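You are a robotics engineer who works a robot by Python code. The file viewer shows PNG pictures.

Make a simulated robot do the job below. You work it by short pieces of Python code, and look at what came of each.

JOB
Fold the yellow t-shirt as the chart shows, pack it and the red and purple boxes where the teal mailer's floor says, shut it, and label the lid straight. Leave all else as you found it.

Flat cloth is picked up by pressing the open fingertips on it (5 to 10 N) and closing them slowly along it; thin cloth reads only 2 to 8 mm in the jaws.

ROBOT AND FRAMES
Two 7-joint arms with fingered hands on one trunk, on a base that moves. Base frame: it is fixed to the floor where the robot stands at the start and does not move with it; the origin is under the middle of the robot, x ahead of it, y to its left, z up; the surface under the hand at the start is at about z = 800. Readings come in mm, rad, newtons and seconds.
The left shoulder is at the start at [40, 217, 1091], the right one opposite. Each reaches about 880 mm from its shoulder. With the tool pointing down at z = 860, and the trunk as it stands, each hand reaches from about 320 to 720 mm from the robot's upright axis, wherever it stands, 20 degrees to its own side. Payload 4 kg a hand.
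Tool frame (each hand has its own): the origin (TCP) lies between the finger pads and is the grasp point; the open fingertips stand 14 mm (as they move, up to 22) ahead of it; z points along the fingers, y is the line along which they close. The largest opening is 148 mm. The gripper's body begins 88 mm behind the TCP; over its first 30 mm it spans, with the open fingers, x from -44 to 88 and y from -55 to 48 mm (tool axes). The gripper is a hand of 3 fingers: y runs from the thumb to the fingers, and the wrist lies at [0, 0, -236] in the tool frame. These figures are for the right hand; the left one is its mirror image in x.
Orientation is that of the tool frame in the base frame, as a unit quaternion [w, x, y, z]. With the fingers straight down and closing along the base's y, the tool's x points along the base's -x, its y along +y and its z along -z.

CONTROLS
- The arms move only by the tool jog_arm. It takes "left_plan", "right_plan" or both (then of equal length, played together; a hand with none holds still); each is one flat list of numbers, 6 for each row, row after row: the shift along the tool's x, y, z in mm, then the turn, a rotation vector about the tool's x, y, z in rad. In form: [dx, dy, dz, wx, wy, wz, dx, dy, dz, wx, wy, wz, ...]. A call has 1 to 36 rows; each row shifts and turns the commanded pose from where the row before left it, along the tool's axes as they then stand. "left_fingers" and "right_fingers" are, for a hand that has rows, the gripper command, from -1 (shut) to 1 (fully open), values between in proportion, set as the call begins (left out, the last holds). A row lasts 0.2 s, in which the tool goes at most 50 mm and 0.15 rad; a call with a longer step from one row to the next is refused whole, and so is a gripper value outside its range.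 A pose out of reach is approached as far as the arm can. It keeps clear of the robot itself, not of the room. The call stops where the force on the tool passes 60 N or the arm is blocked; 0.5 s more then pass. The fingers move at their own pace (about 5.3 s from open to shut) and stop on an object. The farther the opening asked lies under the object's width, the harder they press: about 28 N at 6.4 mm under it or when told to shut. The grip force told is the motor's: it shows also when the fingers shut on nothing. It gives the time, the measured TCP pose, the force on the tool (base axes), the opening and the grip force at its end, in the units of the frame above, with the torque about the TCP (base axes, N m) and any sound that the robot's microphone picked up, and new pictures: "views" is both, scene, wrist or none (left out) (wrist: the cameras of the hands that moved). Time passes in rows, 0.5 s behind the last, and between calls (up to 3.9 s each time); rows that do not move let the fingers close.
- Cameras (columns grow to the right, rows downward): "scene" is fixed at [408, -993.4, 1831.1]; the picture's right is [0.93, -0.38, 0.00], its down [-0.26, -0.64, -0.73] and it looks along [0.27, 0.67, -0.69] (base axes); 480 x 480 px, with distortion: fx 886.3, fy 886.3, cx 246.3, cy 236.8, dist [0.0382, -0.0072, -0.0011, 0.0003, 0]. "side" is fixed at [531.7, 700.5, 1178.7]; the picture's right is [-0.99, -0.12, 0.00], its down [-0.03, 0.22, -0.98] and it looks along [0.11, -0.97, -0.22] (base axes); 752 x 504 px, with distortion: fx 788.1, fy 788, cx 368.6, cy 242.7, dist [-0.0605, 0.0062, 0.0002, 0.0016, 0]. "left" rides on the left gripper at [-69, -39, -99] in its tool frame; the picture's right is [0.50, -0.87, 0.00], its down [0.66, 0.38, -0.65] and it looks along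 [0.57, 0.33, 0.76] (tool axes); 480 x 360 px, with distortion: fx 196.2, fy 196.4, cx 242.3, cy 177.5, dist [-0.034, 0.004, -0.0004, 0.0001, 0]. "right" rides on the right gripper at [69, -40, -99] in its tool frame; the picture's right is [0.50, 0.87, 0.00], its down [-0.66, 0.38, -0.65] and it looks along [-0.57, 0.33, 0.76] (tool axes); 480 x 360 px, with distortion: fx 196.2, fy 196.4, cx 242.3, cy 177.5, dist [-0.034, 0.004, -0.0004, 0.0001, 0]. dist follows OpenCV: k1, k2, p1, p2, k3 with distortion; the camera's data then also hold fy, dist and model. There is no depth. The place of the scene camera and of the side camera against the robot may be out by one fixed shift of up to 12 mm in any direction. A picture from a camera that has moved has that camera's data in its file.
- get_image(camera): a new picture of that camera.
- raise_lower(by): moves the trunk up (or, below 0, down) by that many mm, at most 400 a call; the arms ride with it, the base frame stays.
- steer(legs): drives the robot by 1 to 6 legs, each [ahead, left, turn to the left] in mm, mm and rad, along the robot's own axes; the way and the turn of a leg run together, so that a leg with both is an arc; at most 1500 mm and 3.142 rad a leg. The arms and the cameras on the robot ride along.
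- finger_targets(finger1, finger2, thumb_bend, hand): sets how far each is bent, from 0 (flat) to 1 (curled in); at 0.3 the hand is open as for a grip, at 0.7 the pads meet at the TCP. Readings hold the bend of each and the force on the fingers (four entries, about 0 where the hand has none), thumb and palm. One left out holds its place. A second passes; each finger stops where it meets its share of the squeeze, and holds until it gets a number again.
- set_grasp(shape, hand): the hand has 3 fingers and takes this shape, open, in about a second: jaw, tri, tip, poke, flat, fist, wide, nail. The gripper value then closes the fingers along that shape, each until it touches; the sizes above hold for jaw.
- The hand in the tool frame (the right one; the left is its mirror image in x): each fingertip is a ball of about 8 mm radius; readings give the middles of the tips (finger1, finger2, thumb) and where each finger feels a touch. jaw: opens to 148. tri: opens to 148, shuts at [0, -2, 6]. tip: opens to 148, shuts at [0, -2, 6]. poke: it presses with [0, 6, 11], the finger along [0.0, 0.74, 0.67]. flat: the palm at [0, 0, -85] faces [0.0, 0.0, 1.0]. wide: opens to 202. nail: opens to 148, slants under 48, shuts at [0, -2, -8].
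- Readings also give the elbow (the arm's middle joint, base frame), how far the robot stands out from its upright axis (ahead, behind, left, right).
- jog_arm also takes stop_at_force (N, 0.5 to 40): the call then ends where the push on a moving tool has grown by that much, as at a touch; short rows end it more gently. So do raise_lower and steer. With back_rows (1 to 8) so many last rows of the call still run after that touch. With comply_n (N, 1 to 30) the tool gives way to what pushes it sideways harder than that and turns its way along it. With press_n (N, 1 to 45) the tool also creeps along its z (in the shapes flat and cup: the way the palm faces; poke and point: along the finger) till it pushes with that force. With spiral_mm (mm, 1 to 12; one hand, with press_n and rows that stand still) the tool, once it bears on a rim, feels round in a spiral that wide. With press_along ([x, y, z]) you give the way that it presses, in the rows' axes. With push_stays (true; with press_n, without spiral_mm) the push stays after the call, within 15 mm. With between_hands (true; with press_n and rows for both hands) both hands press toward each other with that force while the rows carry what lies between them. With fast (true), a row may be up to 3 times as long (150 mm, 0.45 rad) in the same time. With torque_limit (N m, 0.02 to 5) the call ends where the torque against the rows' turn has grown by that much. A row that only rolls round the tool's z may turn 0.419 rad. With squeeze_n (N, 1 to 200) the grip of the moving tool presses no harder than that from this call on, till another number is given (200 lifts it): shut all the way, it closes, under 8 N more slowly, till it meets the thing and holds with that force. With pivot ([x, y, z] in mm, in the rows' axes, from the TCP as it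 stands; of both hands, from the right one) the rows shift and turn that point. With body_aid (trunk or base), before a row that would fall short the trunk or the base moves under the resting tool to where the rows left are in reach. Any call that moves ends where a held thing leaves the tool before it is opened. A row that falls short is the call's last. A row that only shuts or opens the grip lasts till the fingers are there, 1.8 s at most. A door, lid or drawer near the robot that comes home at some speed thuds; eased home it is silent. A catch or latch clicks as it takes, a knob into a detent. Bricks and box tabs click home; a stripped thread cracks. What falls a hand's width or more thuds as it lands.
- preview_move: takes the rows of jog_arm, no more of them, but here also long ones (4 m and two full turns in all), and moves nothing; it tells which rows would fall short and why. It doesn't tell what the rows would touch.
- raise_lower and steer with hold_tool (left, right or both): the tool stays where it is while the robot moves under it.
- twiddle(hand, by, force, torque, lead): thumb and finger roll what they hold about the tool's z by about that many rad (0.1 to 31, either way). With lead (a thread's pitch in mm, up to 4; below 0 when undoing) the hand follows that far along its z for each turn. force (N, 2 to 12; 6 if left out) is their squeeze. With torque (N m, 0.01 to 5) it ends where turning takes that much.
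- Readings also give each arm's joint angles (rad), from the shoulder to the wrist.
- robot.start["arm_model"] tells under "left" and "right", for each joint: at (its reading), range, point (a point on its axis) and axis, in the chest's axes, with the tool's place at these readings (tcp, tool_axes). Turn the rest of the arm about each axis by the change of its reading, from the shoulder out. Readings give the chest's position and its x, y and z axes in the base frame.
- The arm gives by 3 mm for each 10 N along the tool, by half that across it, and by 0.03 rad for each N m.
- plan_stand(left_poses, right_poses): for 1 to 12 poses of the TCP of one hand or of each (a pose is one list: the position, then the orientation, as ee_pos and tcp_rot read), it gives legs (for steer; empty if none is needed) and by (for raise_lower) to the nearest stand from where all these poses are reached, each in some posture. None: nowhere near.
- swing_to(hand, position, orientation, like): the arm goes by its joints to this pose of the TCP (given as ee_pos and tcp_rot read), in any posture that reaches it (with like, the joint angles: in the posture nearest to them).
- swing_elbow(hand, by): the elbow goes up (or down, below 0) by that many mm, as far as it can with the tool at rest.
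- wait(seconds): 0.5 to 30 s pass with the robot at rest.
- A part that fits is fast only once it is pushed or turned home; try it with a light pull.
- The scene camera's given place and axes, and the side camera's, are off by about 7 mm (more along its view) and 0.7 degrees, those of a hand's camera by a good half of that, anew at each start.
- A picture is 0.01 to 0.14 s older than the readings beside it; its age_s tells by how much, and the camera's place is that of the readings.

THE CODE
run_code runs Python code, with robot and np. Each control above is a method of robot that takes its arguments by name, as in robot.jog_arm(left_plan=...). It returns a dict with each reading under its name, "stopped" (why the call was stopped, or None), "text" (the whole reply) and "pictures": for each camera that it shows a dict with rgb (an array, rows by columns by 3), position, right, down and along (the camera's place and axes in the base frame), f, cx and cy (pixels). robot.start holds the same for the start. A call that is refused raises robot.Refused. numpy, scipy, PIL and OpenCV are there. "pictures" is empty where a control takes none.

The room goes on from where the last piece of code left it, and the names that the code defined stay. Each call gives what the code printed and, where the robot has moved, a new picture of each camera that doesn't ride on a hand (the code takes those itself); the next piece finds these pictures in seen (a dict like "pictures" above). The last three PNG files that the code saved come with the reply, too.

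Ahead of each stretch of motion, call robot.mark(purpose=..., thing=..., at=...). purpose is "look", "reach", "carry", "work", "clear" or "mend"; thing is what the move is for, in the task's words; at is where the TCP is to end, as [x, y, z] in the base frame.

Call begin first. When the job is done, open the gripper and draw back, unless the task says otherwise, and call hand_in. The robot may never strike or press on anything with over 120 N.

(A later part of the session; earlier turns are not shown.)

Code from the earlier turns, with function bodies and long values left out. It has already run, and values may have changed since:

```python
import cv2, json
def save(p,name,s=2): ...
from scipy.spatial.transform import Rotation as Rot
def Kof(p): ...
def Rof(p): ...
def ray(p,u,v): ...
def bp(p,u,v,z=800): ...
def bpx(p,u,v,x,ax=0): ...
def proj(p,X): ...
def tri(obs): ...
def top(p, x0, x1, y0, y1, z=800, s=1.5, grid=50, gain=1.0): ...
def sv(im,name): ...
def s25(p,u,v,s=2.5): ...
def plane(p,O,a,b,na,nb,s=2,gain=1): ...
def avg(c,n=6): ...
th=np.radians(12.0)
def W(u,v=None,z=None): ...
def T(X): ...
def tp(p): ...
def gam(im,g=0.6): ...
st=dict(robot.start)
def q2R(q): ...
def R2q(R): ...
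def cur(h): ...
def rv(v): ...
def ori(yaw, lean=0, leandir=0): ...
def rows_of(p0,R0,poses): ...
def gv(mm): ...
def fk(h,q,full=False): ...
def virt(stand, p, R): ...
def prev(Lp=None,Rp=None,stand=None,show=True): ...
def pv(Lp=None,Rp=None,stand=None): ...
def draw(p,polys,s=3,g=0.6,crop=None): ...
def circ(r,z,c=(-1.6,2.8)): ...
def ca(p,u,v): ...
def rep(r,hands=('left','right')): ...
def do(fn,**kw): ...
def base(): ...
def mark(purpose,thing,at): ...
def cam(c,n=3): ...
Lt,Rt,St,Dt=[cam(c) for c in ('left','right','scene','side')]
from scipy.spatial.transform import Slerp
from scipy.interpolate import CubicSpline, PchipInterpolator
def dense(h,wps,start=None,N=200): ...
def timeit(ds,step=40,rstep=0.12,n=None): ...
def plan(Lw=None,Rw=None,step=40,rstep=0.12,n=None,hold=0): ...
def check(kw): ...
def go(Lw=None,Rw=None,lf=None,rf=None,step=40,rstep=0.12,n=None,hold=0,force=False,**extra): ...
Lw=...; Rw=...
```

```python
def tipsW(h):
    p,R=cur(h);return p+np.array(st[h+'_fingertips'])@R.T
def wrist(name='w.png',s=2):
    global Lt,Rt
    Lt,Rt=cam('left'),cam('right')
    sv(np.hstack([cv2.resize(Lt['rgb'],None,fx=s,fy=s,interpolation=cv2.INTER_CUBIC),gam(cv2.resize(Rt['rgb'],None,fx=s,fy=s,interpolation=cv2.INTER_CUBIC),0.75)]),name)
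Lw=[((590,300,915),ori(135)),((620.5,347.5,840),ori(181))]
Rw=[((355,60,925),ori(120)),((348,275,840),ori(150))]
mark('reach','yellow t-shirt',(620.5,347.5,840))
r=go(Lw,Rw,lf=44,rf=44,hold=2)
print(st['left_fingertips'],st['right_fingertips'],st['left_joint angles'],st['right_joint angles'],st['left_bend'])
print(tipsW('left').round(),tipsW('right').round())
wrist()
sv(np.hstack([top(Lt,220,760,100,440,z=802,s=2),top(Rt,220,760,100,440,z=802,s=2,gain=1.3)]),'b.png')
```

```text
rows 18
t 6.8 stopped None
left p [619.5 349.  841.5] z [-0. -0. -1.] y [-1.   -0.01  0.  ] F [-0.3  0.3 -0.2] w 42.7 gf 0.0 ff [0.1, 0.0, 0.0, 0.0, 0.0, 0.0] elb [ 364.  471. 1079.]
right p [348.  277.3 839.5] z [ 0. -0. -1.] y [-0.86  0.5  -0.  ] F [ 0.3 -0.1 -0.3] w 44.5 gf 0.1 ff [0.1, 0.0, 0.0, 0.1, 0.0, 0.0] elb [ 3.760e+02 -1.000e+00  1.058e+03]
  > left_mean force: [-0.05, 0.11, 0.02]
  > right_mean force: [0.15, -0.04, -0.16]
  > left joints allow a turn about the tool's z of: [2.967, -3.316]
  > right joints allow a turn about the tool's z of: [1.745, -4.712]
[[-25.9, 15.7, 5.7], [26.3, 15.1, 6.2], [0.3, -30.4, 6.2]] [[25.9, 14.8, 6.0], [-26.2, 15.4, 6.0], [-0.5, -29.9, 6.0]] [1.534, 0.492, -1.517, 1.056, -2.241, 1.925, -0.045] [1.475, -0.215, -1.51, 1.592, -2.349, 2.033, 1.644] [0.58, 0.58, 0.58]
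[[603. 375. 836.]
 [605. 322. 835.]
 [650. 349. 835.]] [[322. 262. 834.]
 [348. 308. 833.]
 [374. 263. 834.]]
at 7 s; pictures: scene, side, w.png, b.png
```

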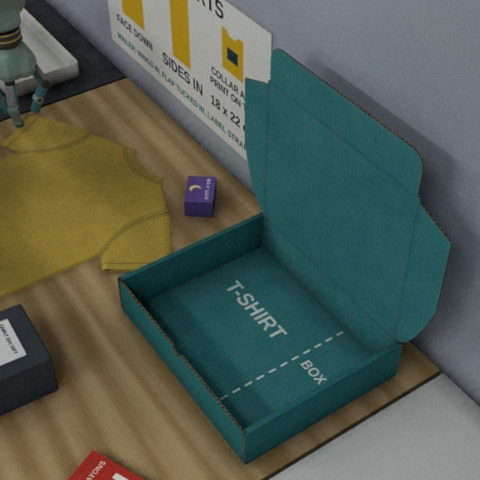

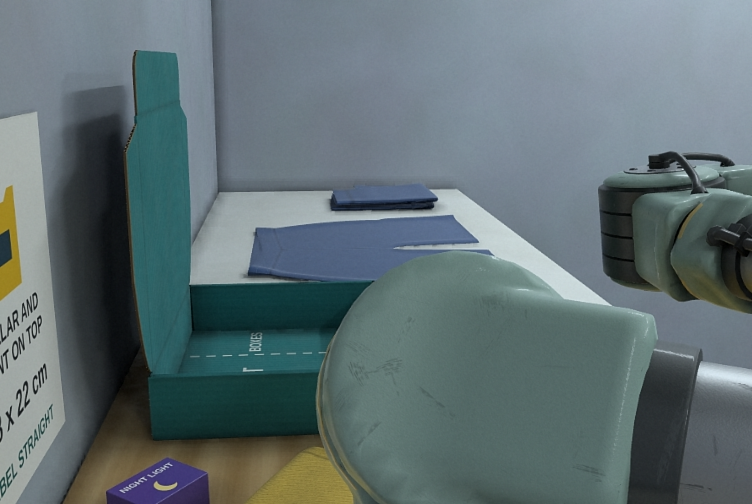

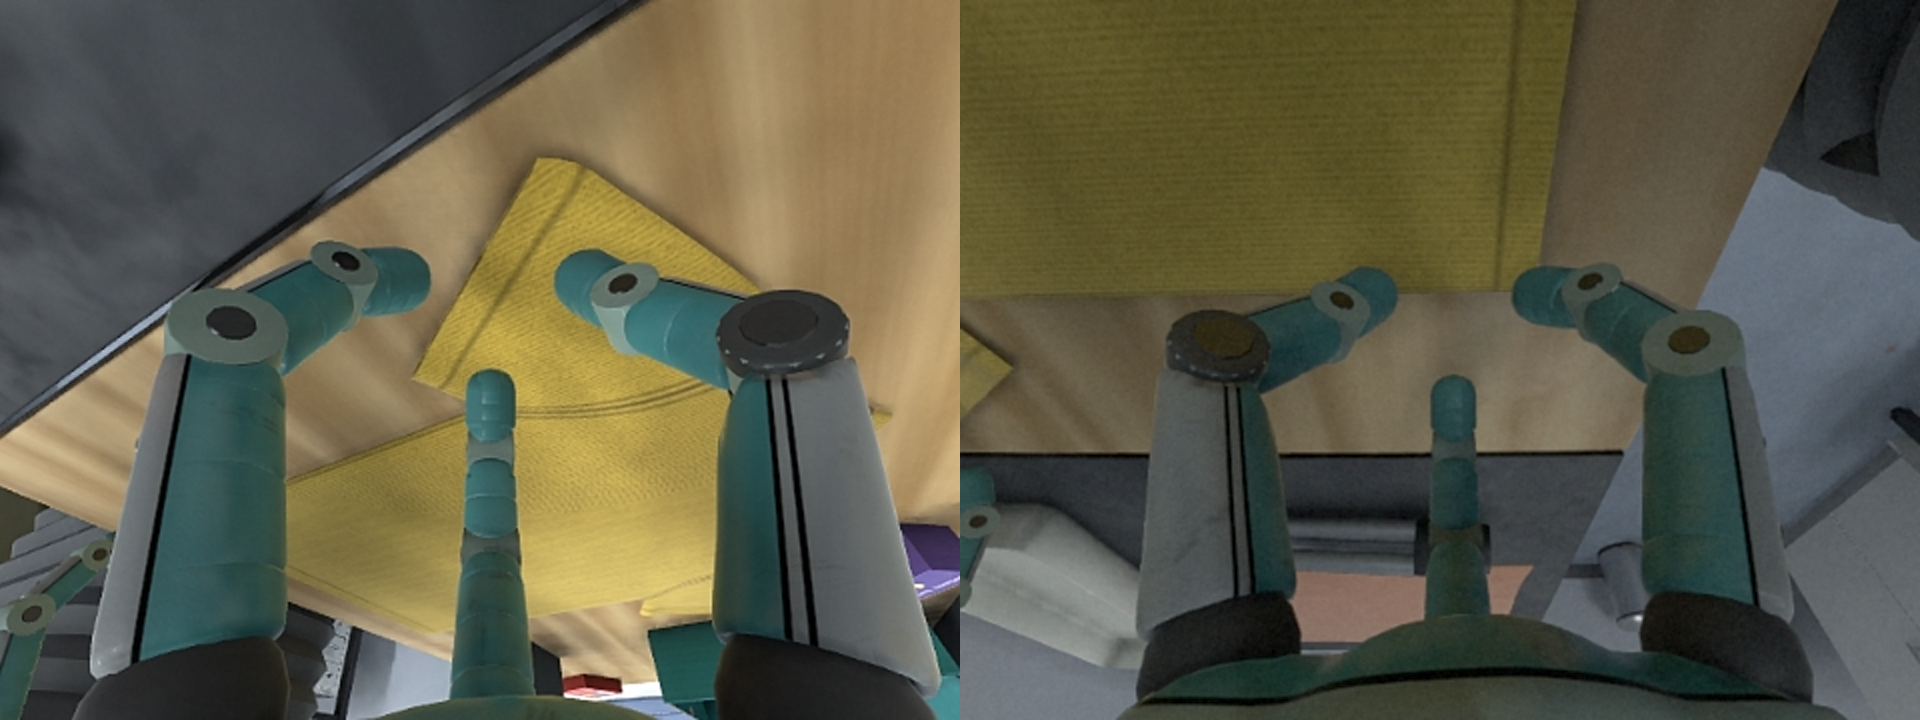

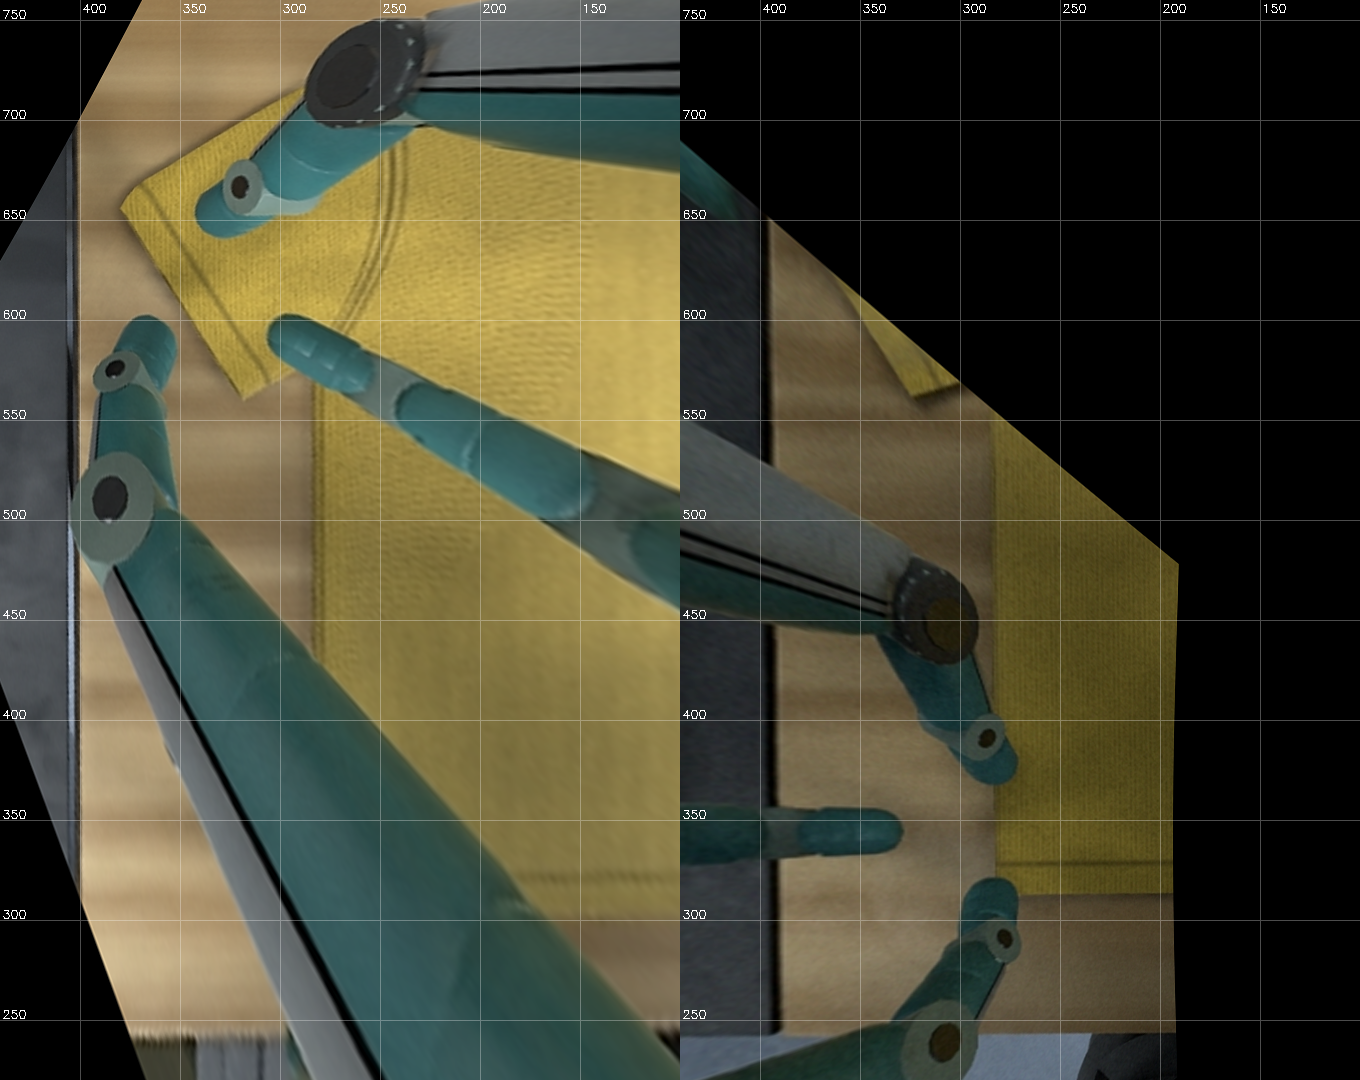

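```python
mark('reach','yellow t-shirt',(620.5,347.5,817))
r=go([((620.5,347.5,823),ori(181))],[((351,277,823),ori(150))],n=3)
r=do('jog_arm',left_plan=[0.]*6*6,right_plan=[0.]*6*6,press_n=6)
print(tipsW('left').round(1),tipsW('right').round(1))
wrist()
```

```text
rows 3
t 8.6 stopped None
left p [620.5 347.2 822.6] z [ 0.  0. -1.] y [-1.   -0.02 -0.  ] F [-0.1  0.5  0.2] w 42.7 gf 0.0 ff [0.1, 0.0, 0.0, 0.0, 0.1, 0.0] elb [ 364.  468. 1068.]
right p [350.2 276.5 824.4] z [ 0. -0. -1.] y [-0.86  0.5  -0.  ] F [ 0.2  0.1 -0.4] w 44.5 gf 0.0 ff [0.0, 0.1, 0.0, 0.0, 0.0, 0.0] elb [ 375.   -2. 1048.]
  > left joints allow a turn about the tool's z of: [2.967, -3.316]
  > right joints allow a turn about the tool's z of: [1.571, -4.887]
t 10.5 stopped None
left p [620.5 346.9 816.2] z [ 0.01 -0.   -1.  ] y [-1.   -0.02 -0.01] F [-0.7  0.6  6. ] w 44.0 gf 0.1 ff [0.1, 0.0, 0.1, 0.0, 0.1, 0.0] elb [ 364.  468. 1063.]
right p [349.8 276.1 815.8] z [ 0. -0. -1.] y [-0.86  0.5  -0.  ] F [ 0.2 -0.5  8.2] w 43.5 gf 0.0 ff [0.0, 0.0, 0.1, 0.0, 0.1, 0.0] elb [ 374.   -2. 1042.]
  > left_mean force: [-0.26, 0.23, 3.17]
  > right_mean force: [0.25, -0.09, 3.05]
  > left joints allow a turn about the tool's z of: [2.967, -3.316]
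  > right joints allow a turn about the tool's z of: [1.571, -4.887]
[[604.2 372.4 810.4]
 [605.1 322.  810.1]
 [650.9 347.3 810.2]] [[324.  261.1 809.8]
 [349.6 306.5 809.7]
 [375.9 261.5 809.9]]
at 10 s; pictures: scene, side, w.png
```

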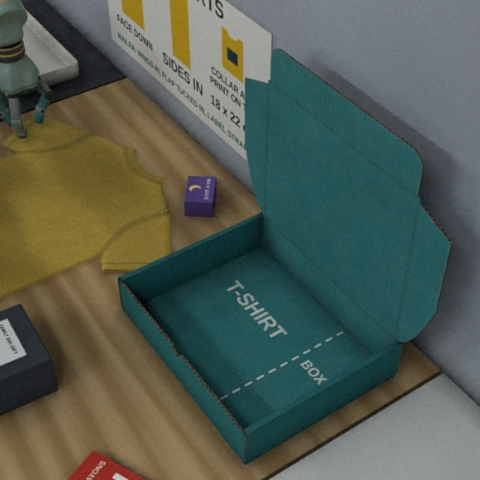

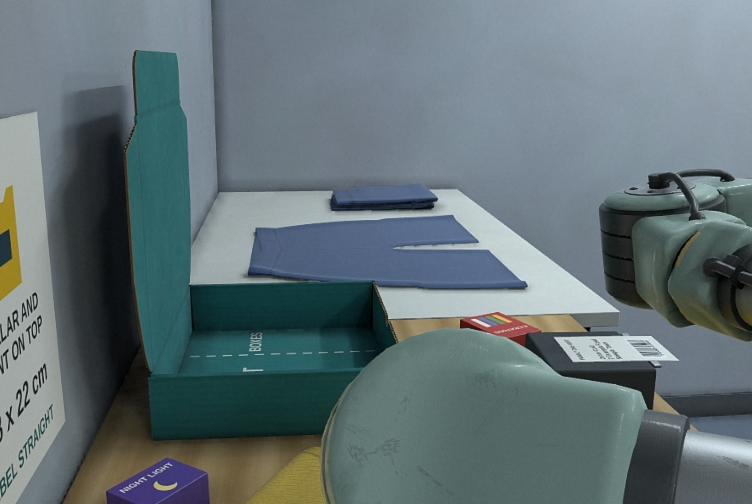

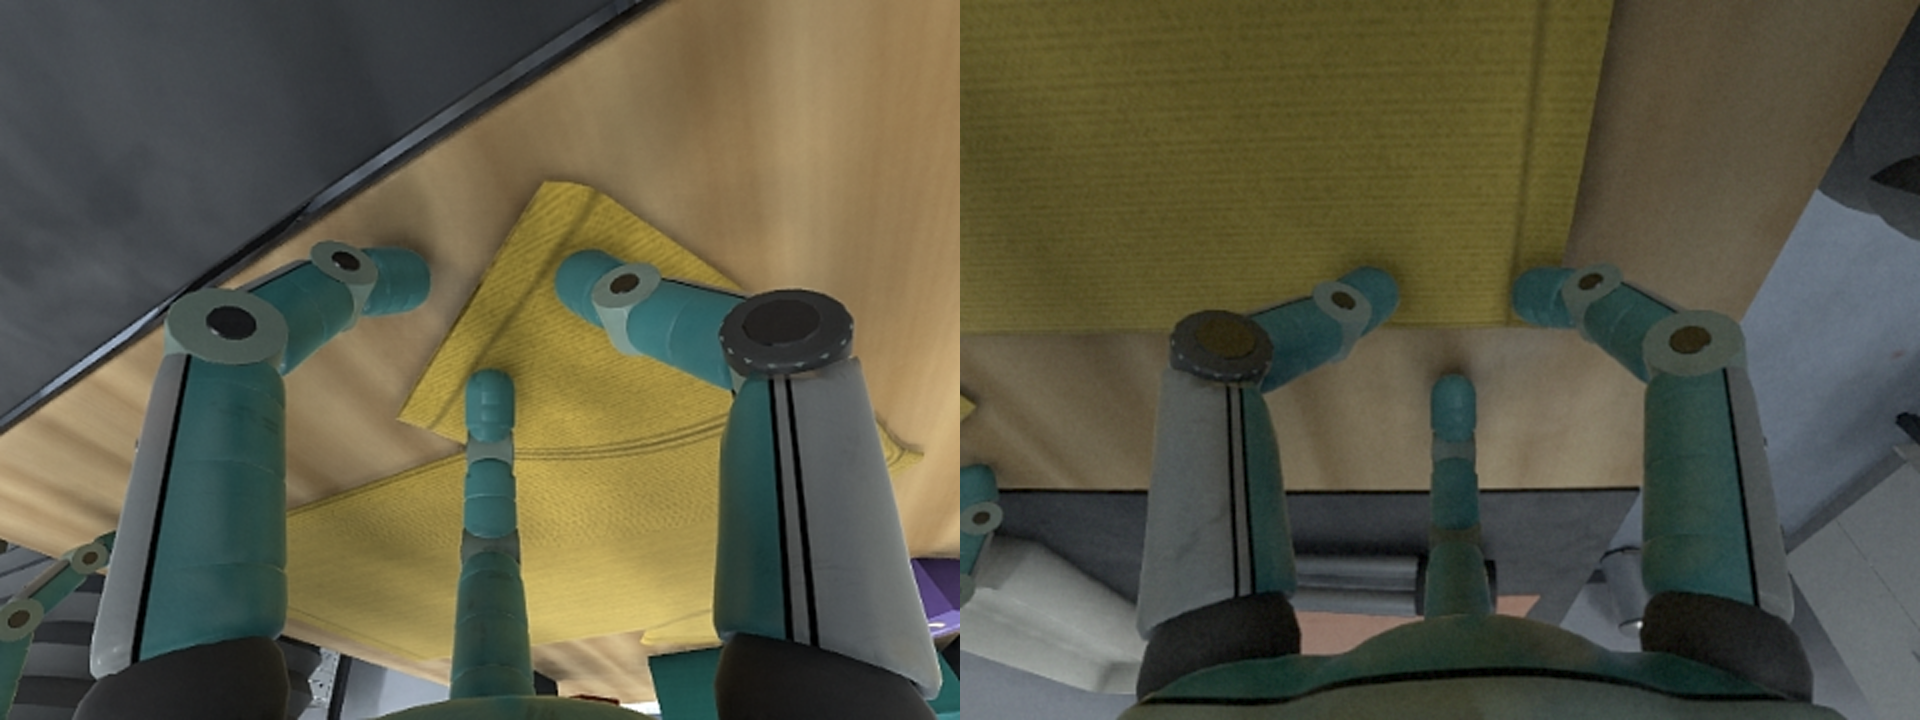

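```python
def lin(h,d,n,hold=0):
    R=cur(h)[1];return [float(x) for x in list(R.T@np.array(d,float)/n)+[0,0,0]]*n+[0.]*6*hold
mark('work','yellow t-shirt',(626,338,816))
r=do('jog_arm',left_plan=lin('left',(5.7,-9.4,0),8,3),right_plan=lin('right',(16,-11,0),8,3),left_fingers=-1,right_fingers=-1,press_n=6)
print(tipsW('left').round(1),tipsW('right').round(1))
wrist()
```

```text
t 13.1 stopped None
left p [625.9 336.6 816.9] z [ 0. -0. -1.] y [-1.   -0.02 -0.  ] F [-0.4 -0.6  4.7] w 0.0 gf 28.5 ff [0.1, 0.1, 0.0, 0.0, 0.0, 0.1] elb [ 369.  456. 1064.]
right p [366.3 265.4 816.4] z [ 0.  0. -1.] y [-0.86  0.5  -0.  ] F [0.2 0.9 4.9] w 0.0 gf 28.3 ff [0.1, 1.4, 0.0, 0.1, 0.0, 0.0] elb [ 378.  -15. 1044.]
  > left_mean force: [-1.47, -0.53, 6.2]
  > right_mean force: [-0.49, 0.97, 5.53]
  > right_touch: [-, [-6.8, 1.8, 17.3], -]
  > left joints allow a turn about the tool's z of: [2.967, -3.316]
  > right joints allow a turn about the tool's z of: [1.745, -4.712]
[[621.3 343.8 810.1]
 [619.7 329.5 810.1]
 [635.4 336.5 811.4]] [[356.8 262.2 810.9]
 [365.4 273.7 809.5]
 [372.5 262.1 810.1]]
at 13 s; pictures: scene, side, w.png
```

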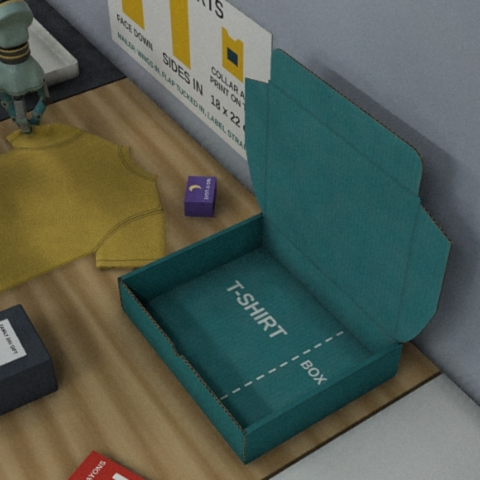

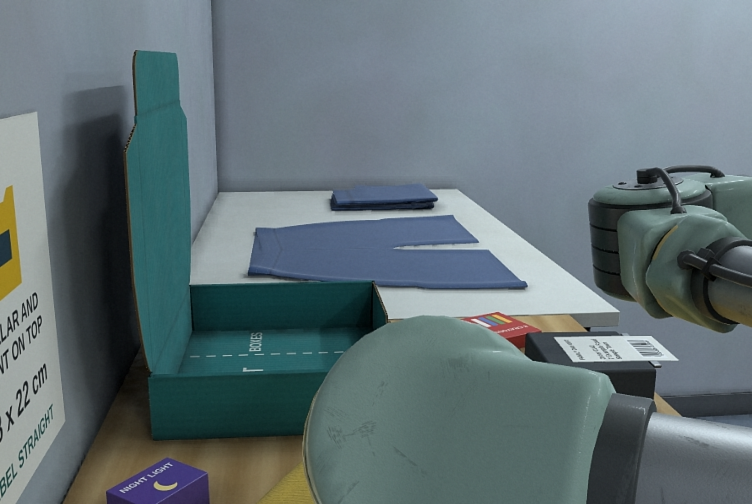

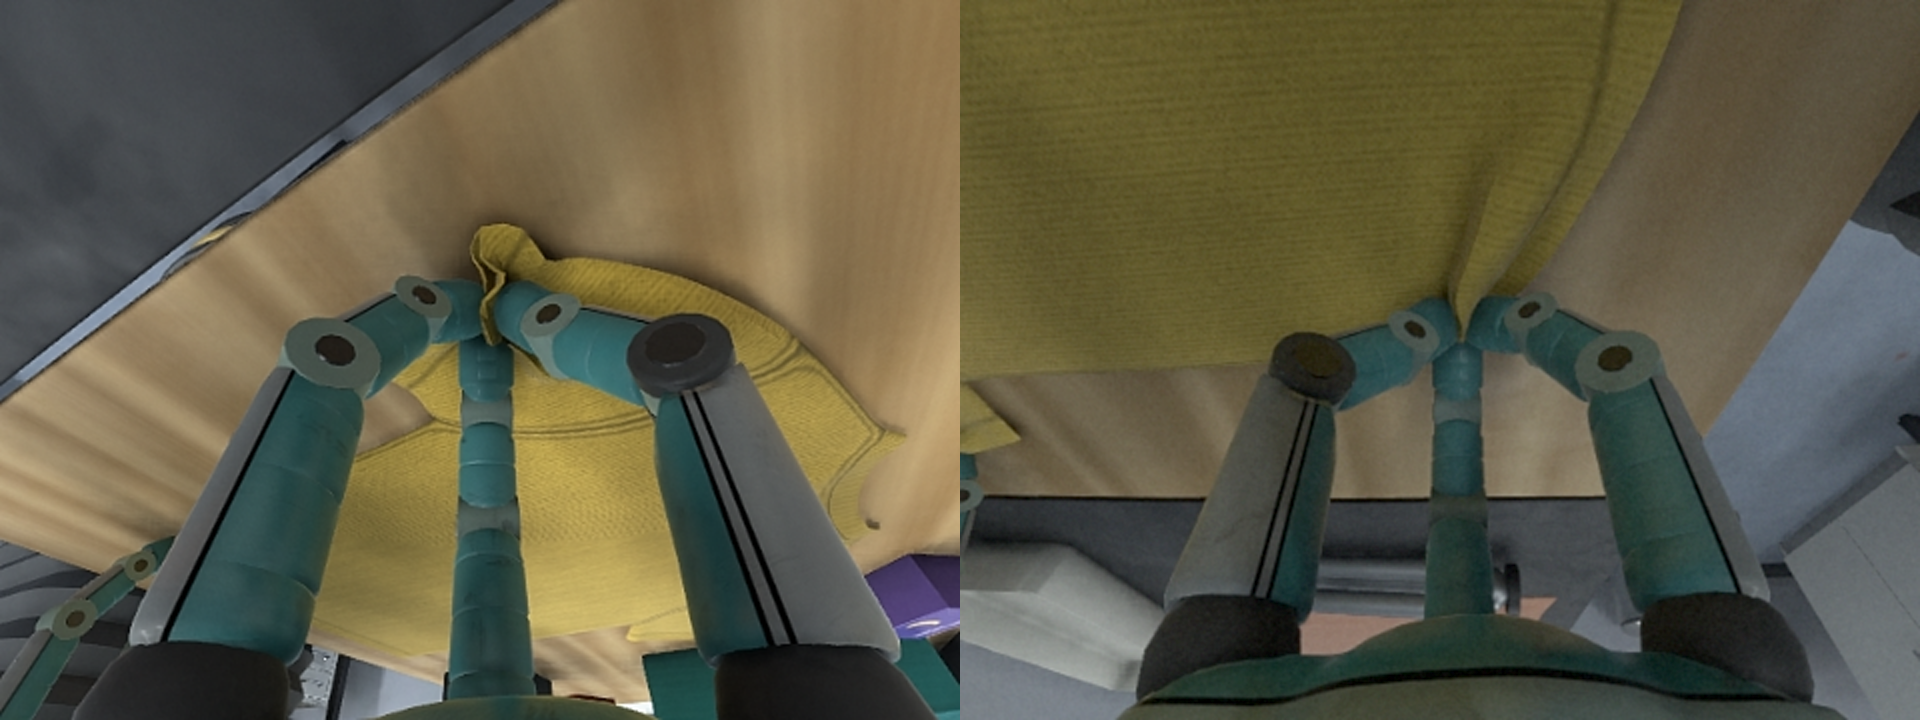

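```python
St=cam('scene')
sv(np.hstack([top(Lt,220,860,-220,440,z=803,s=1.3),top(St,220,860,-220,440,z=803,s=1.3,gain=1.3)]),'b.png')
sv(top(Rt,220,660,50,440,z=803,s=2,gain=1.6),'c.png')
```

```text
at 13 s; pictures: b.png, c.png
```

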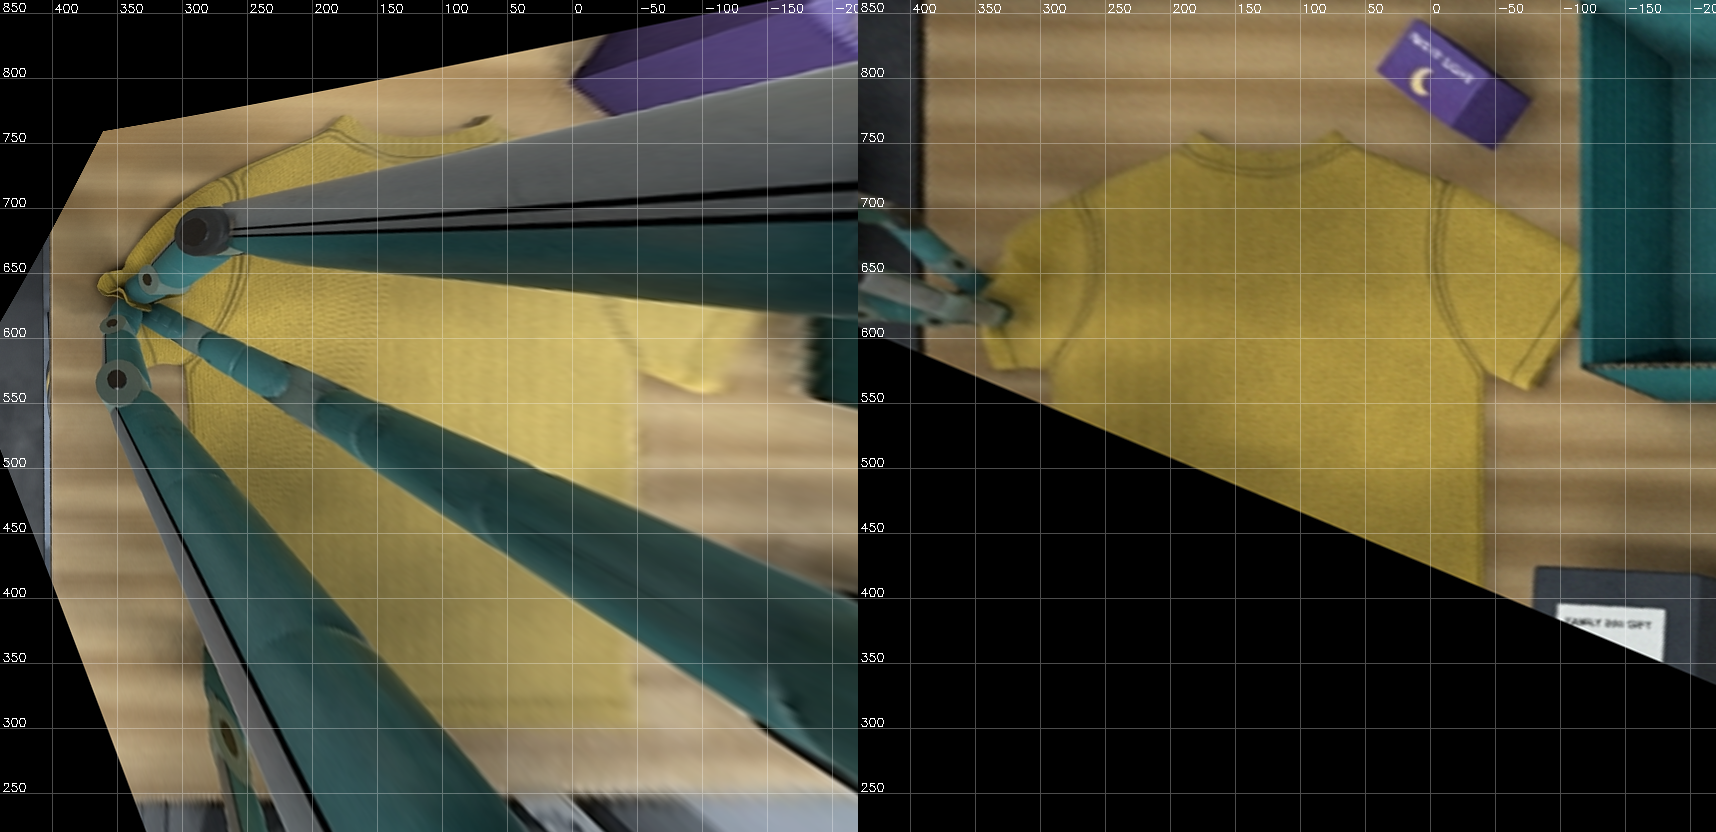

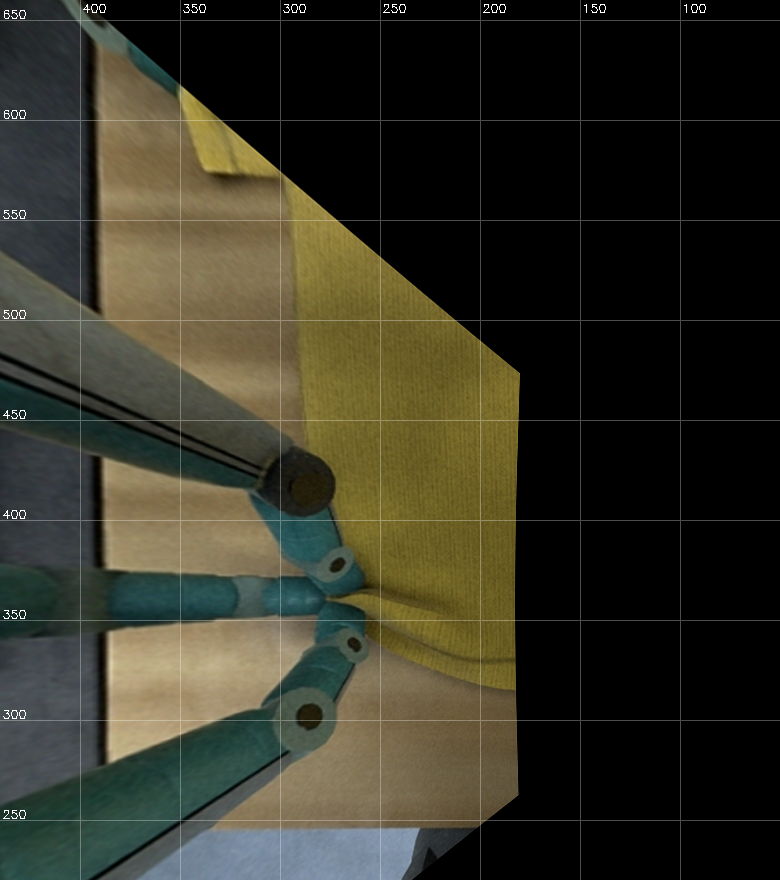

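```python
def tcp_for(tip,R,off=6): return np.array(tip,float)-R[:,2]*off
def arc(p0,p1,H,yaw,lean,ld,ts):
    out=[];p0=np.array(p0,float);p1=np.array(p1,float)
    for t in ts:
        s=(1-np.cos(np.pi*t))/2;p=p0+(p1-p0)*s;p[2]+=H*np.sin(np.pi*t)
        R=ori(yaw,lean*t,ld);out.append((tcp_for(p,R),R))
    return out
def run(Lp=None,Rp=None,lf=None,rf=None,hold=0,force=False,**extra):
    kw={h+'_plan':rows_of(*cur(h),ps)+[0.]*6*hold for h,ps in (('left',Lp),('right',Rp)) if ps}
    if not check(kw) and not force: raise RuntimeError('not in reach')
    if lf is not None: kw['left_fingers']=gv(lf)
    if rf is not None: kw['right_fingers']=gv(rf)
    return do('jog_arm',**kw,**extra)
aL=((626,337,811),(624,100,822),100,181,22,-125);aR=((366,265,811),(364,172,821),42,150,25,-90)
ts=np.linspace(0,1,21)[1:]
mark('work','yellow t-shirt',(624,100,828))
r=run(arc(*aL,ts[:10]),arc(*aR,ts[:10]))
wrist()
St=cam('scene');sv(top(St,220,860,-220,440,z=803,s=1.3,gain=1.3),'b.png')
```

```text
t 15.8 stopped None
left p [624.5 218.4 919.8] z [ 0.11  0.16 -0.98] y [-0.99 -0.01 -0.11] F [-0.9  0.4 -0.4] w 0.0 gf 28.5 ff [0.0, 0.1, 0.1, 0.0, 0.1, 0.1] elb [ 388.  369. 1138.]
right p [365.2 216.6 861.6] z [-0.    0.21 -0.98] y [-0.87  0.48  0.11] F [0.9 0.2 0.2] w 0.0 gf 28.0 ff [0.0, 0.0, 0.0, 0.1, 0.0, 0.0] elb [ 390. -105. 1038.]
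  > left joints allow a turn about the tool's z of: [3.316, -2.967]
  > right joints allow a turn about the tool's z of: [1.745, -4.887]
at 16 s; pictures: scene, side, w.png, b.png
```

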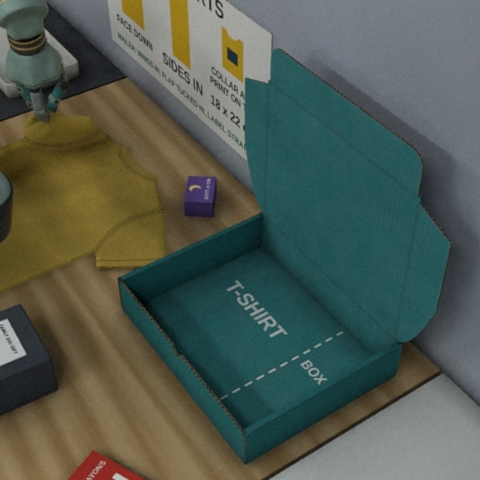

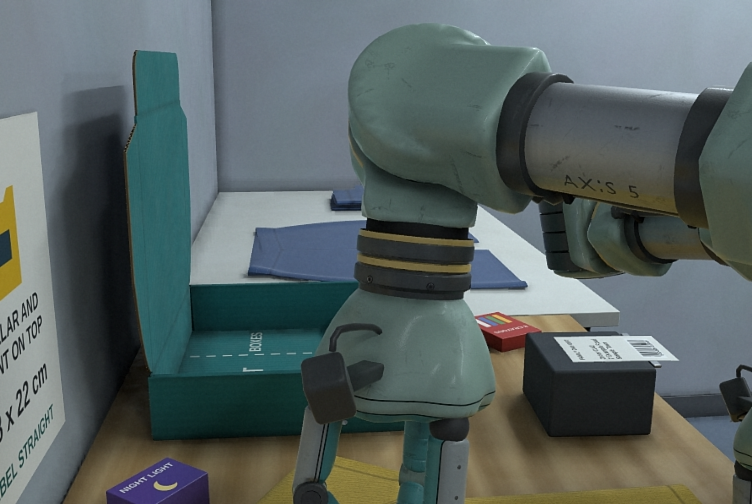

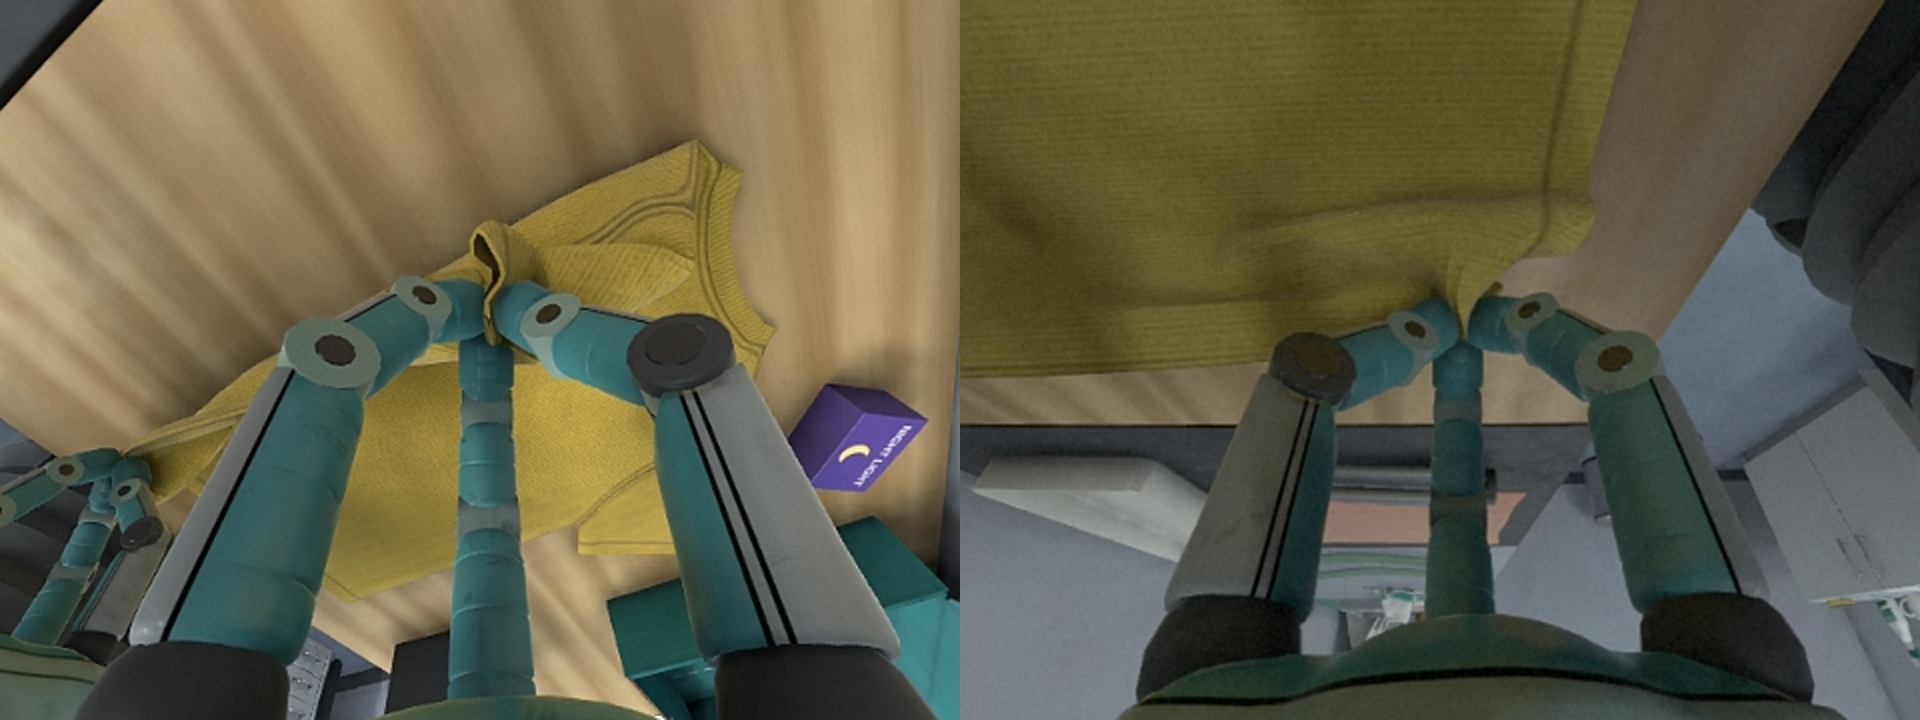

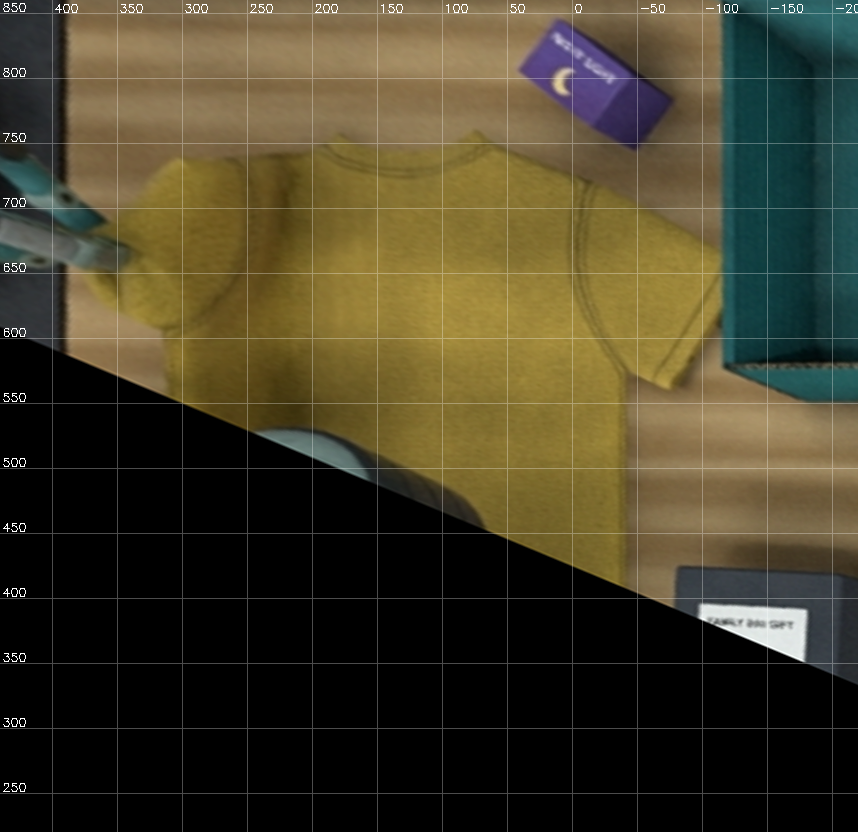

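```python
aL=((626,337,811),(624,100,826),100,181,22,-125);aR=((366,265,811),(360,168,828),42,150,28,-90)
r=run(arc(*aL,ts[10:]),arc(*aR,ts[10:]))
wrist()
St=cam('scene');sv(np.hstack([top(Lt,220,860,-120,340,z=808,s=1.5),top(Rt,220,860,-120,340,z=808,s=1.5,gain=1.5),top(St,220,860,-120,340,z=808,s=1.5,gain=1.3)]),'b.png')
```

```text
t 19.2 stopped None
left p [623.   98.3 830.7] z [ 0.22  0.31 -0.93] y [-0.97  0.02 -0.22] F [-1.4  0.5  0.1] w 0.0 gf 28.4 ff [0.0, 0.0, 0.0, 0.0, 0.0, 0.0] elb [ 382.  235. 1083.]
right p [360.2 166.  832.9] z [-0.    0.48 -0.88] y [-0.86  0.44  0.24] F [ 2.9 -0.6  0.4] w 0.0 gf 27.7 ff [0.0, 0.0, 0.0, 0.1, 0.0, 0.0] elb [ 353. -212.  958.]
  > left joints allow a turn about the tool's z of: [3.491, -2.793]
  > right joints allow a turn about the tool's z of: [1.745, -6.283]
at 19 s; pictures: scene, side, w.png
```

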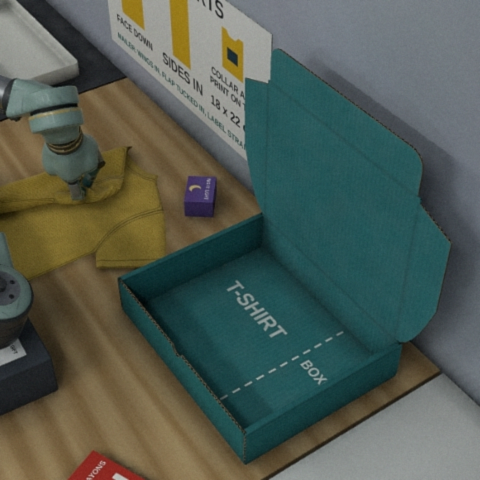

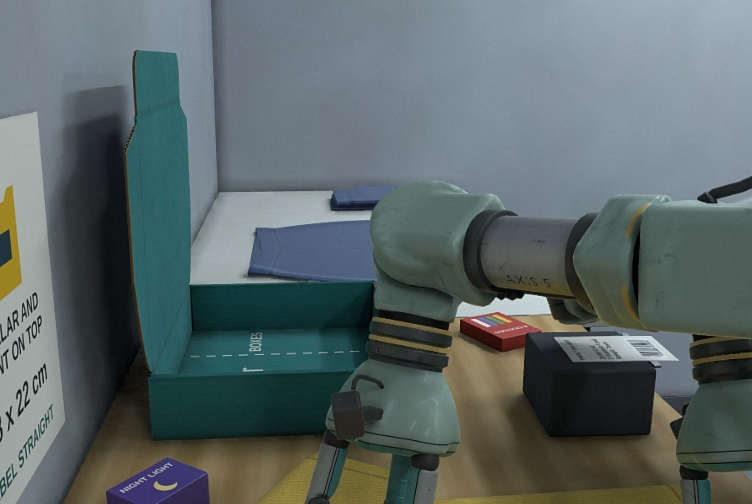

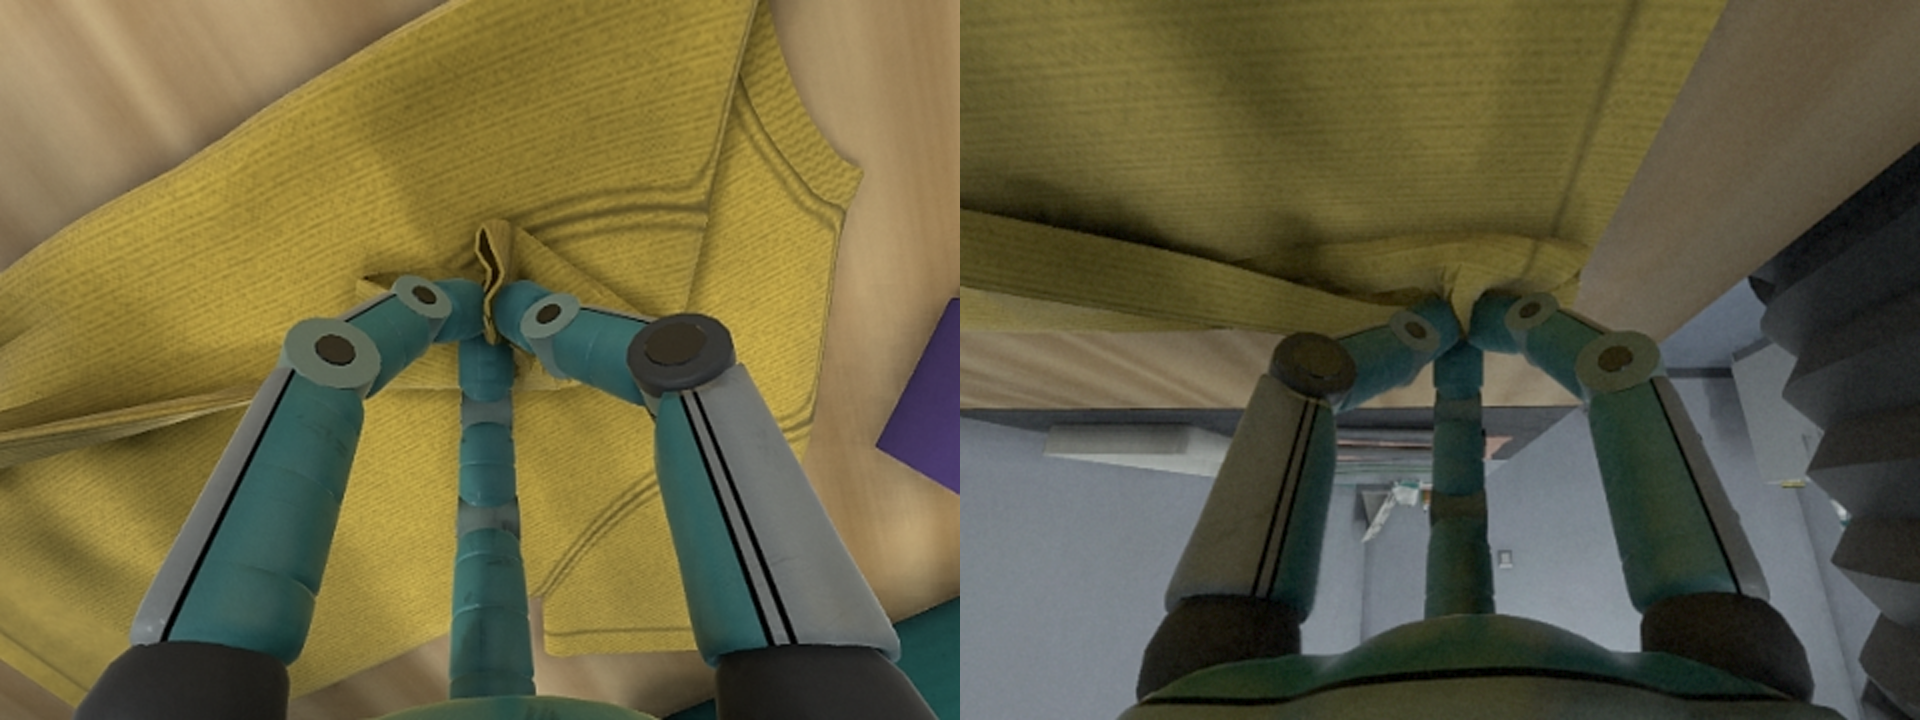

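```python
sv(np.hstack([top(Lt,220,860,-120,340,z=808,s=1.25),top(Rt,220,860,-120,340,z=808,s=1.25,gain=1.5),top(St,220,860,-120,340,z=808,s=1.25,gain=1.3)]),'b.png')
print(st['right_joint angles'],st['left_joint angles'])
```

```text
[1.161, 0.363, -1.251, 2.14, -2.386, 1.698, 1.676] [1.566, -0.168, -1.733, 0.791, -2.449, 1.925, 0.368]
at 19 s; pictures: b.png
```

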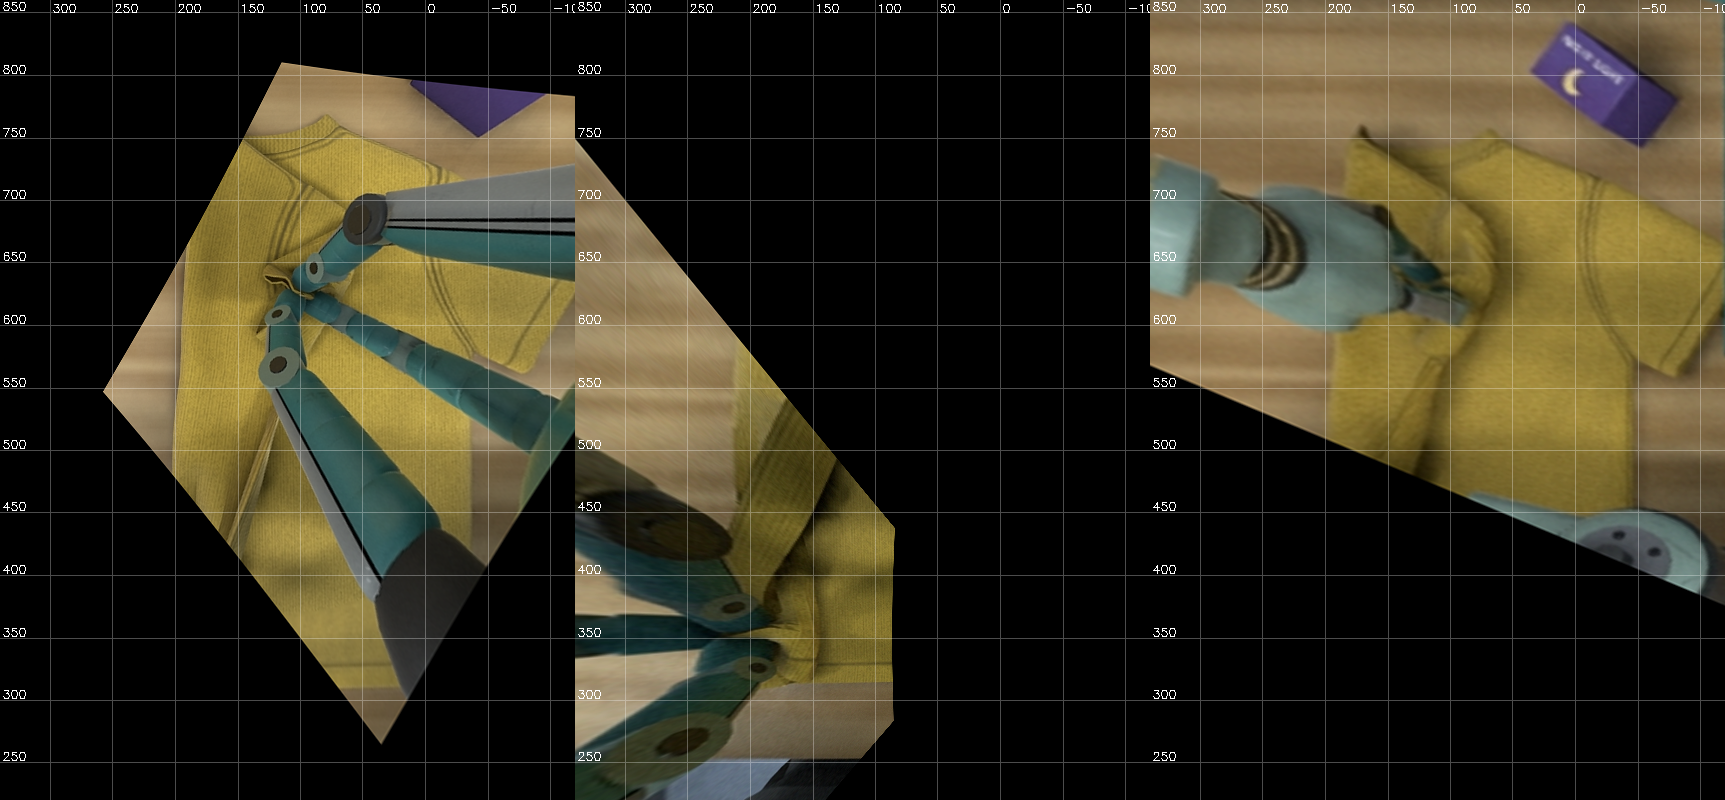

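```python
mark('mend','yellow t-shirt',(645,140,830))
r=do('swing_elbow',hand='right',by=70)
Lw=[((630,135,895),ori(181,16,-125)),((636,200,938),ori(181,10,-125)),((640,240,922),ori(181,8,-125))]
r=go(Lw,step=25)
St=cam('scene');wrist();sv(np.hstack([top(Lt,220,860,-120,340,z=803,s=1.25),top(St,220,860,-120,340,z=803,s=1.25,gain=1.3)]),'b.png')
```

```text
t 20.3 stopped None
left p [622.8  98.1 830.7] z [ 0.22  0.31 -0.93] y [-0.97  0.02 -0.22] F [-1.8  0.2 -0.2] w 0.0 gf 27.9 ff [0.1, 0.0, 0.1, 0.1, 0.0, 0.0] elb [ 382.  235. 1083.]
right p [360.  165.8 832.8] z [-0.    0.47 -0.88] y [-0.86  0.44  0.24] F [ 3.  -0.3  0.5] w 0.0 gf 28.3 ff [0.0, 0.0, 0.0, 0.0, 0.1, 0.0] elb [ 367. -223. 1021.]
rows 11
t 23.1 stopped None
left p [639.4 242.  923.2] z [ 0.08  0.12 -0.99] y [-1.   -0.01 -0.08] F [-3.2 -0.8 -0.9] w 0.0 gf 29.0 ff [0.0, 0.1, 0.0, 0.0, 0.0, 0.1] elb [ 388.  376. 1138.]
right p [360.8 166.7 833.3] z [ 0.    0.48 -0.88] y [-0.86  0.44  0.24] F [4.7 0.4 1. ] w 0.0 gf 27.8 ff [0.0, 0.0, 0.0, 0.0, 0.0, 0.0] elb [ 367. -223. 1022.]
  > left joints allow a turn about the tool's z of: [3.142, -3.142]
at 24 s; pictures: scene, side, w.png, b.png
```

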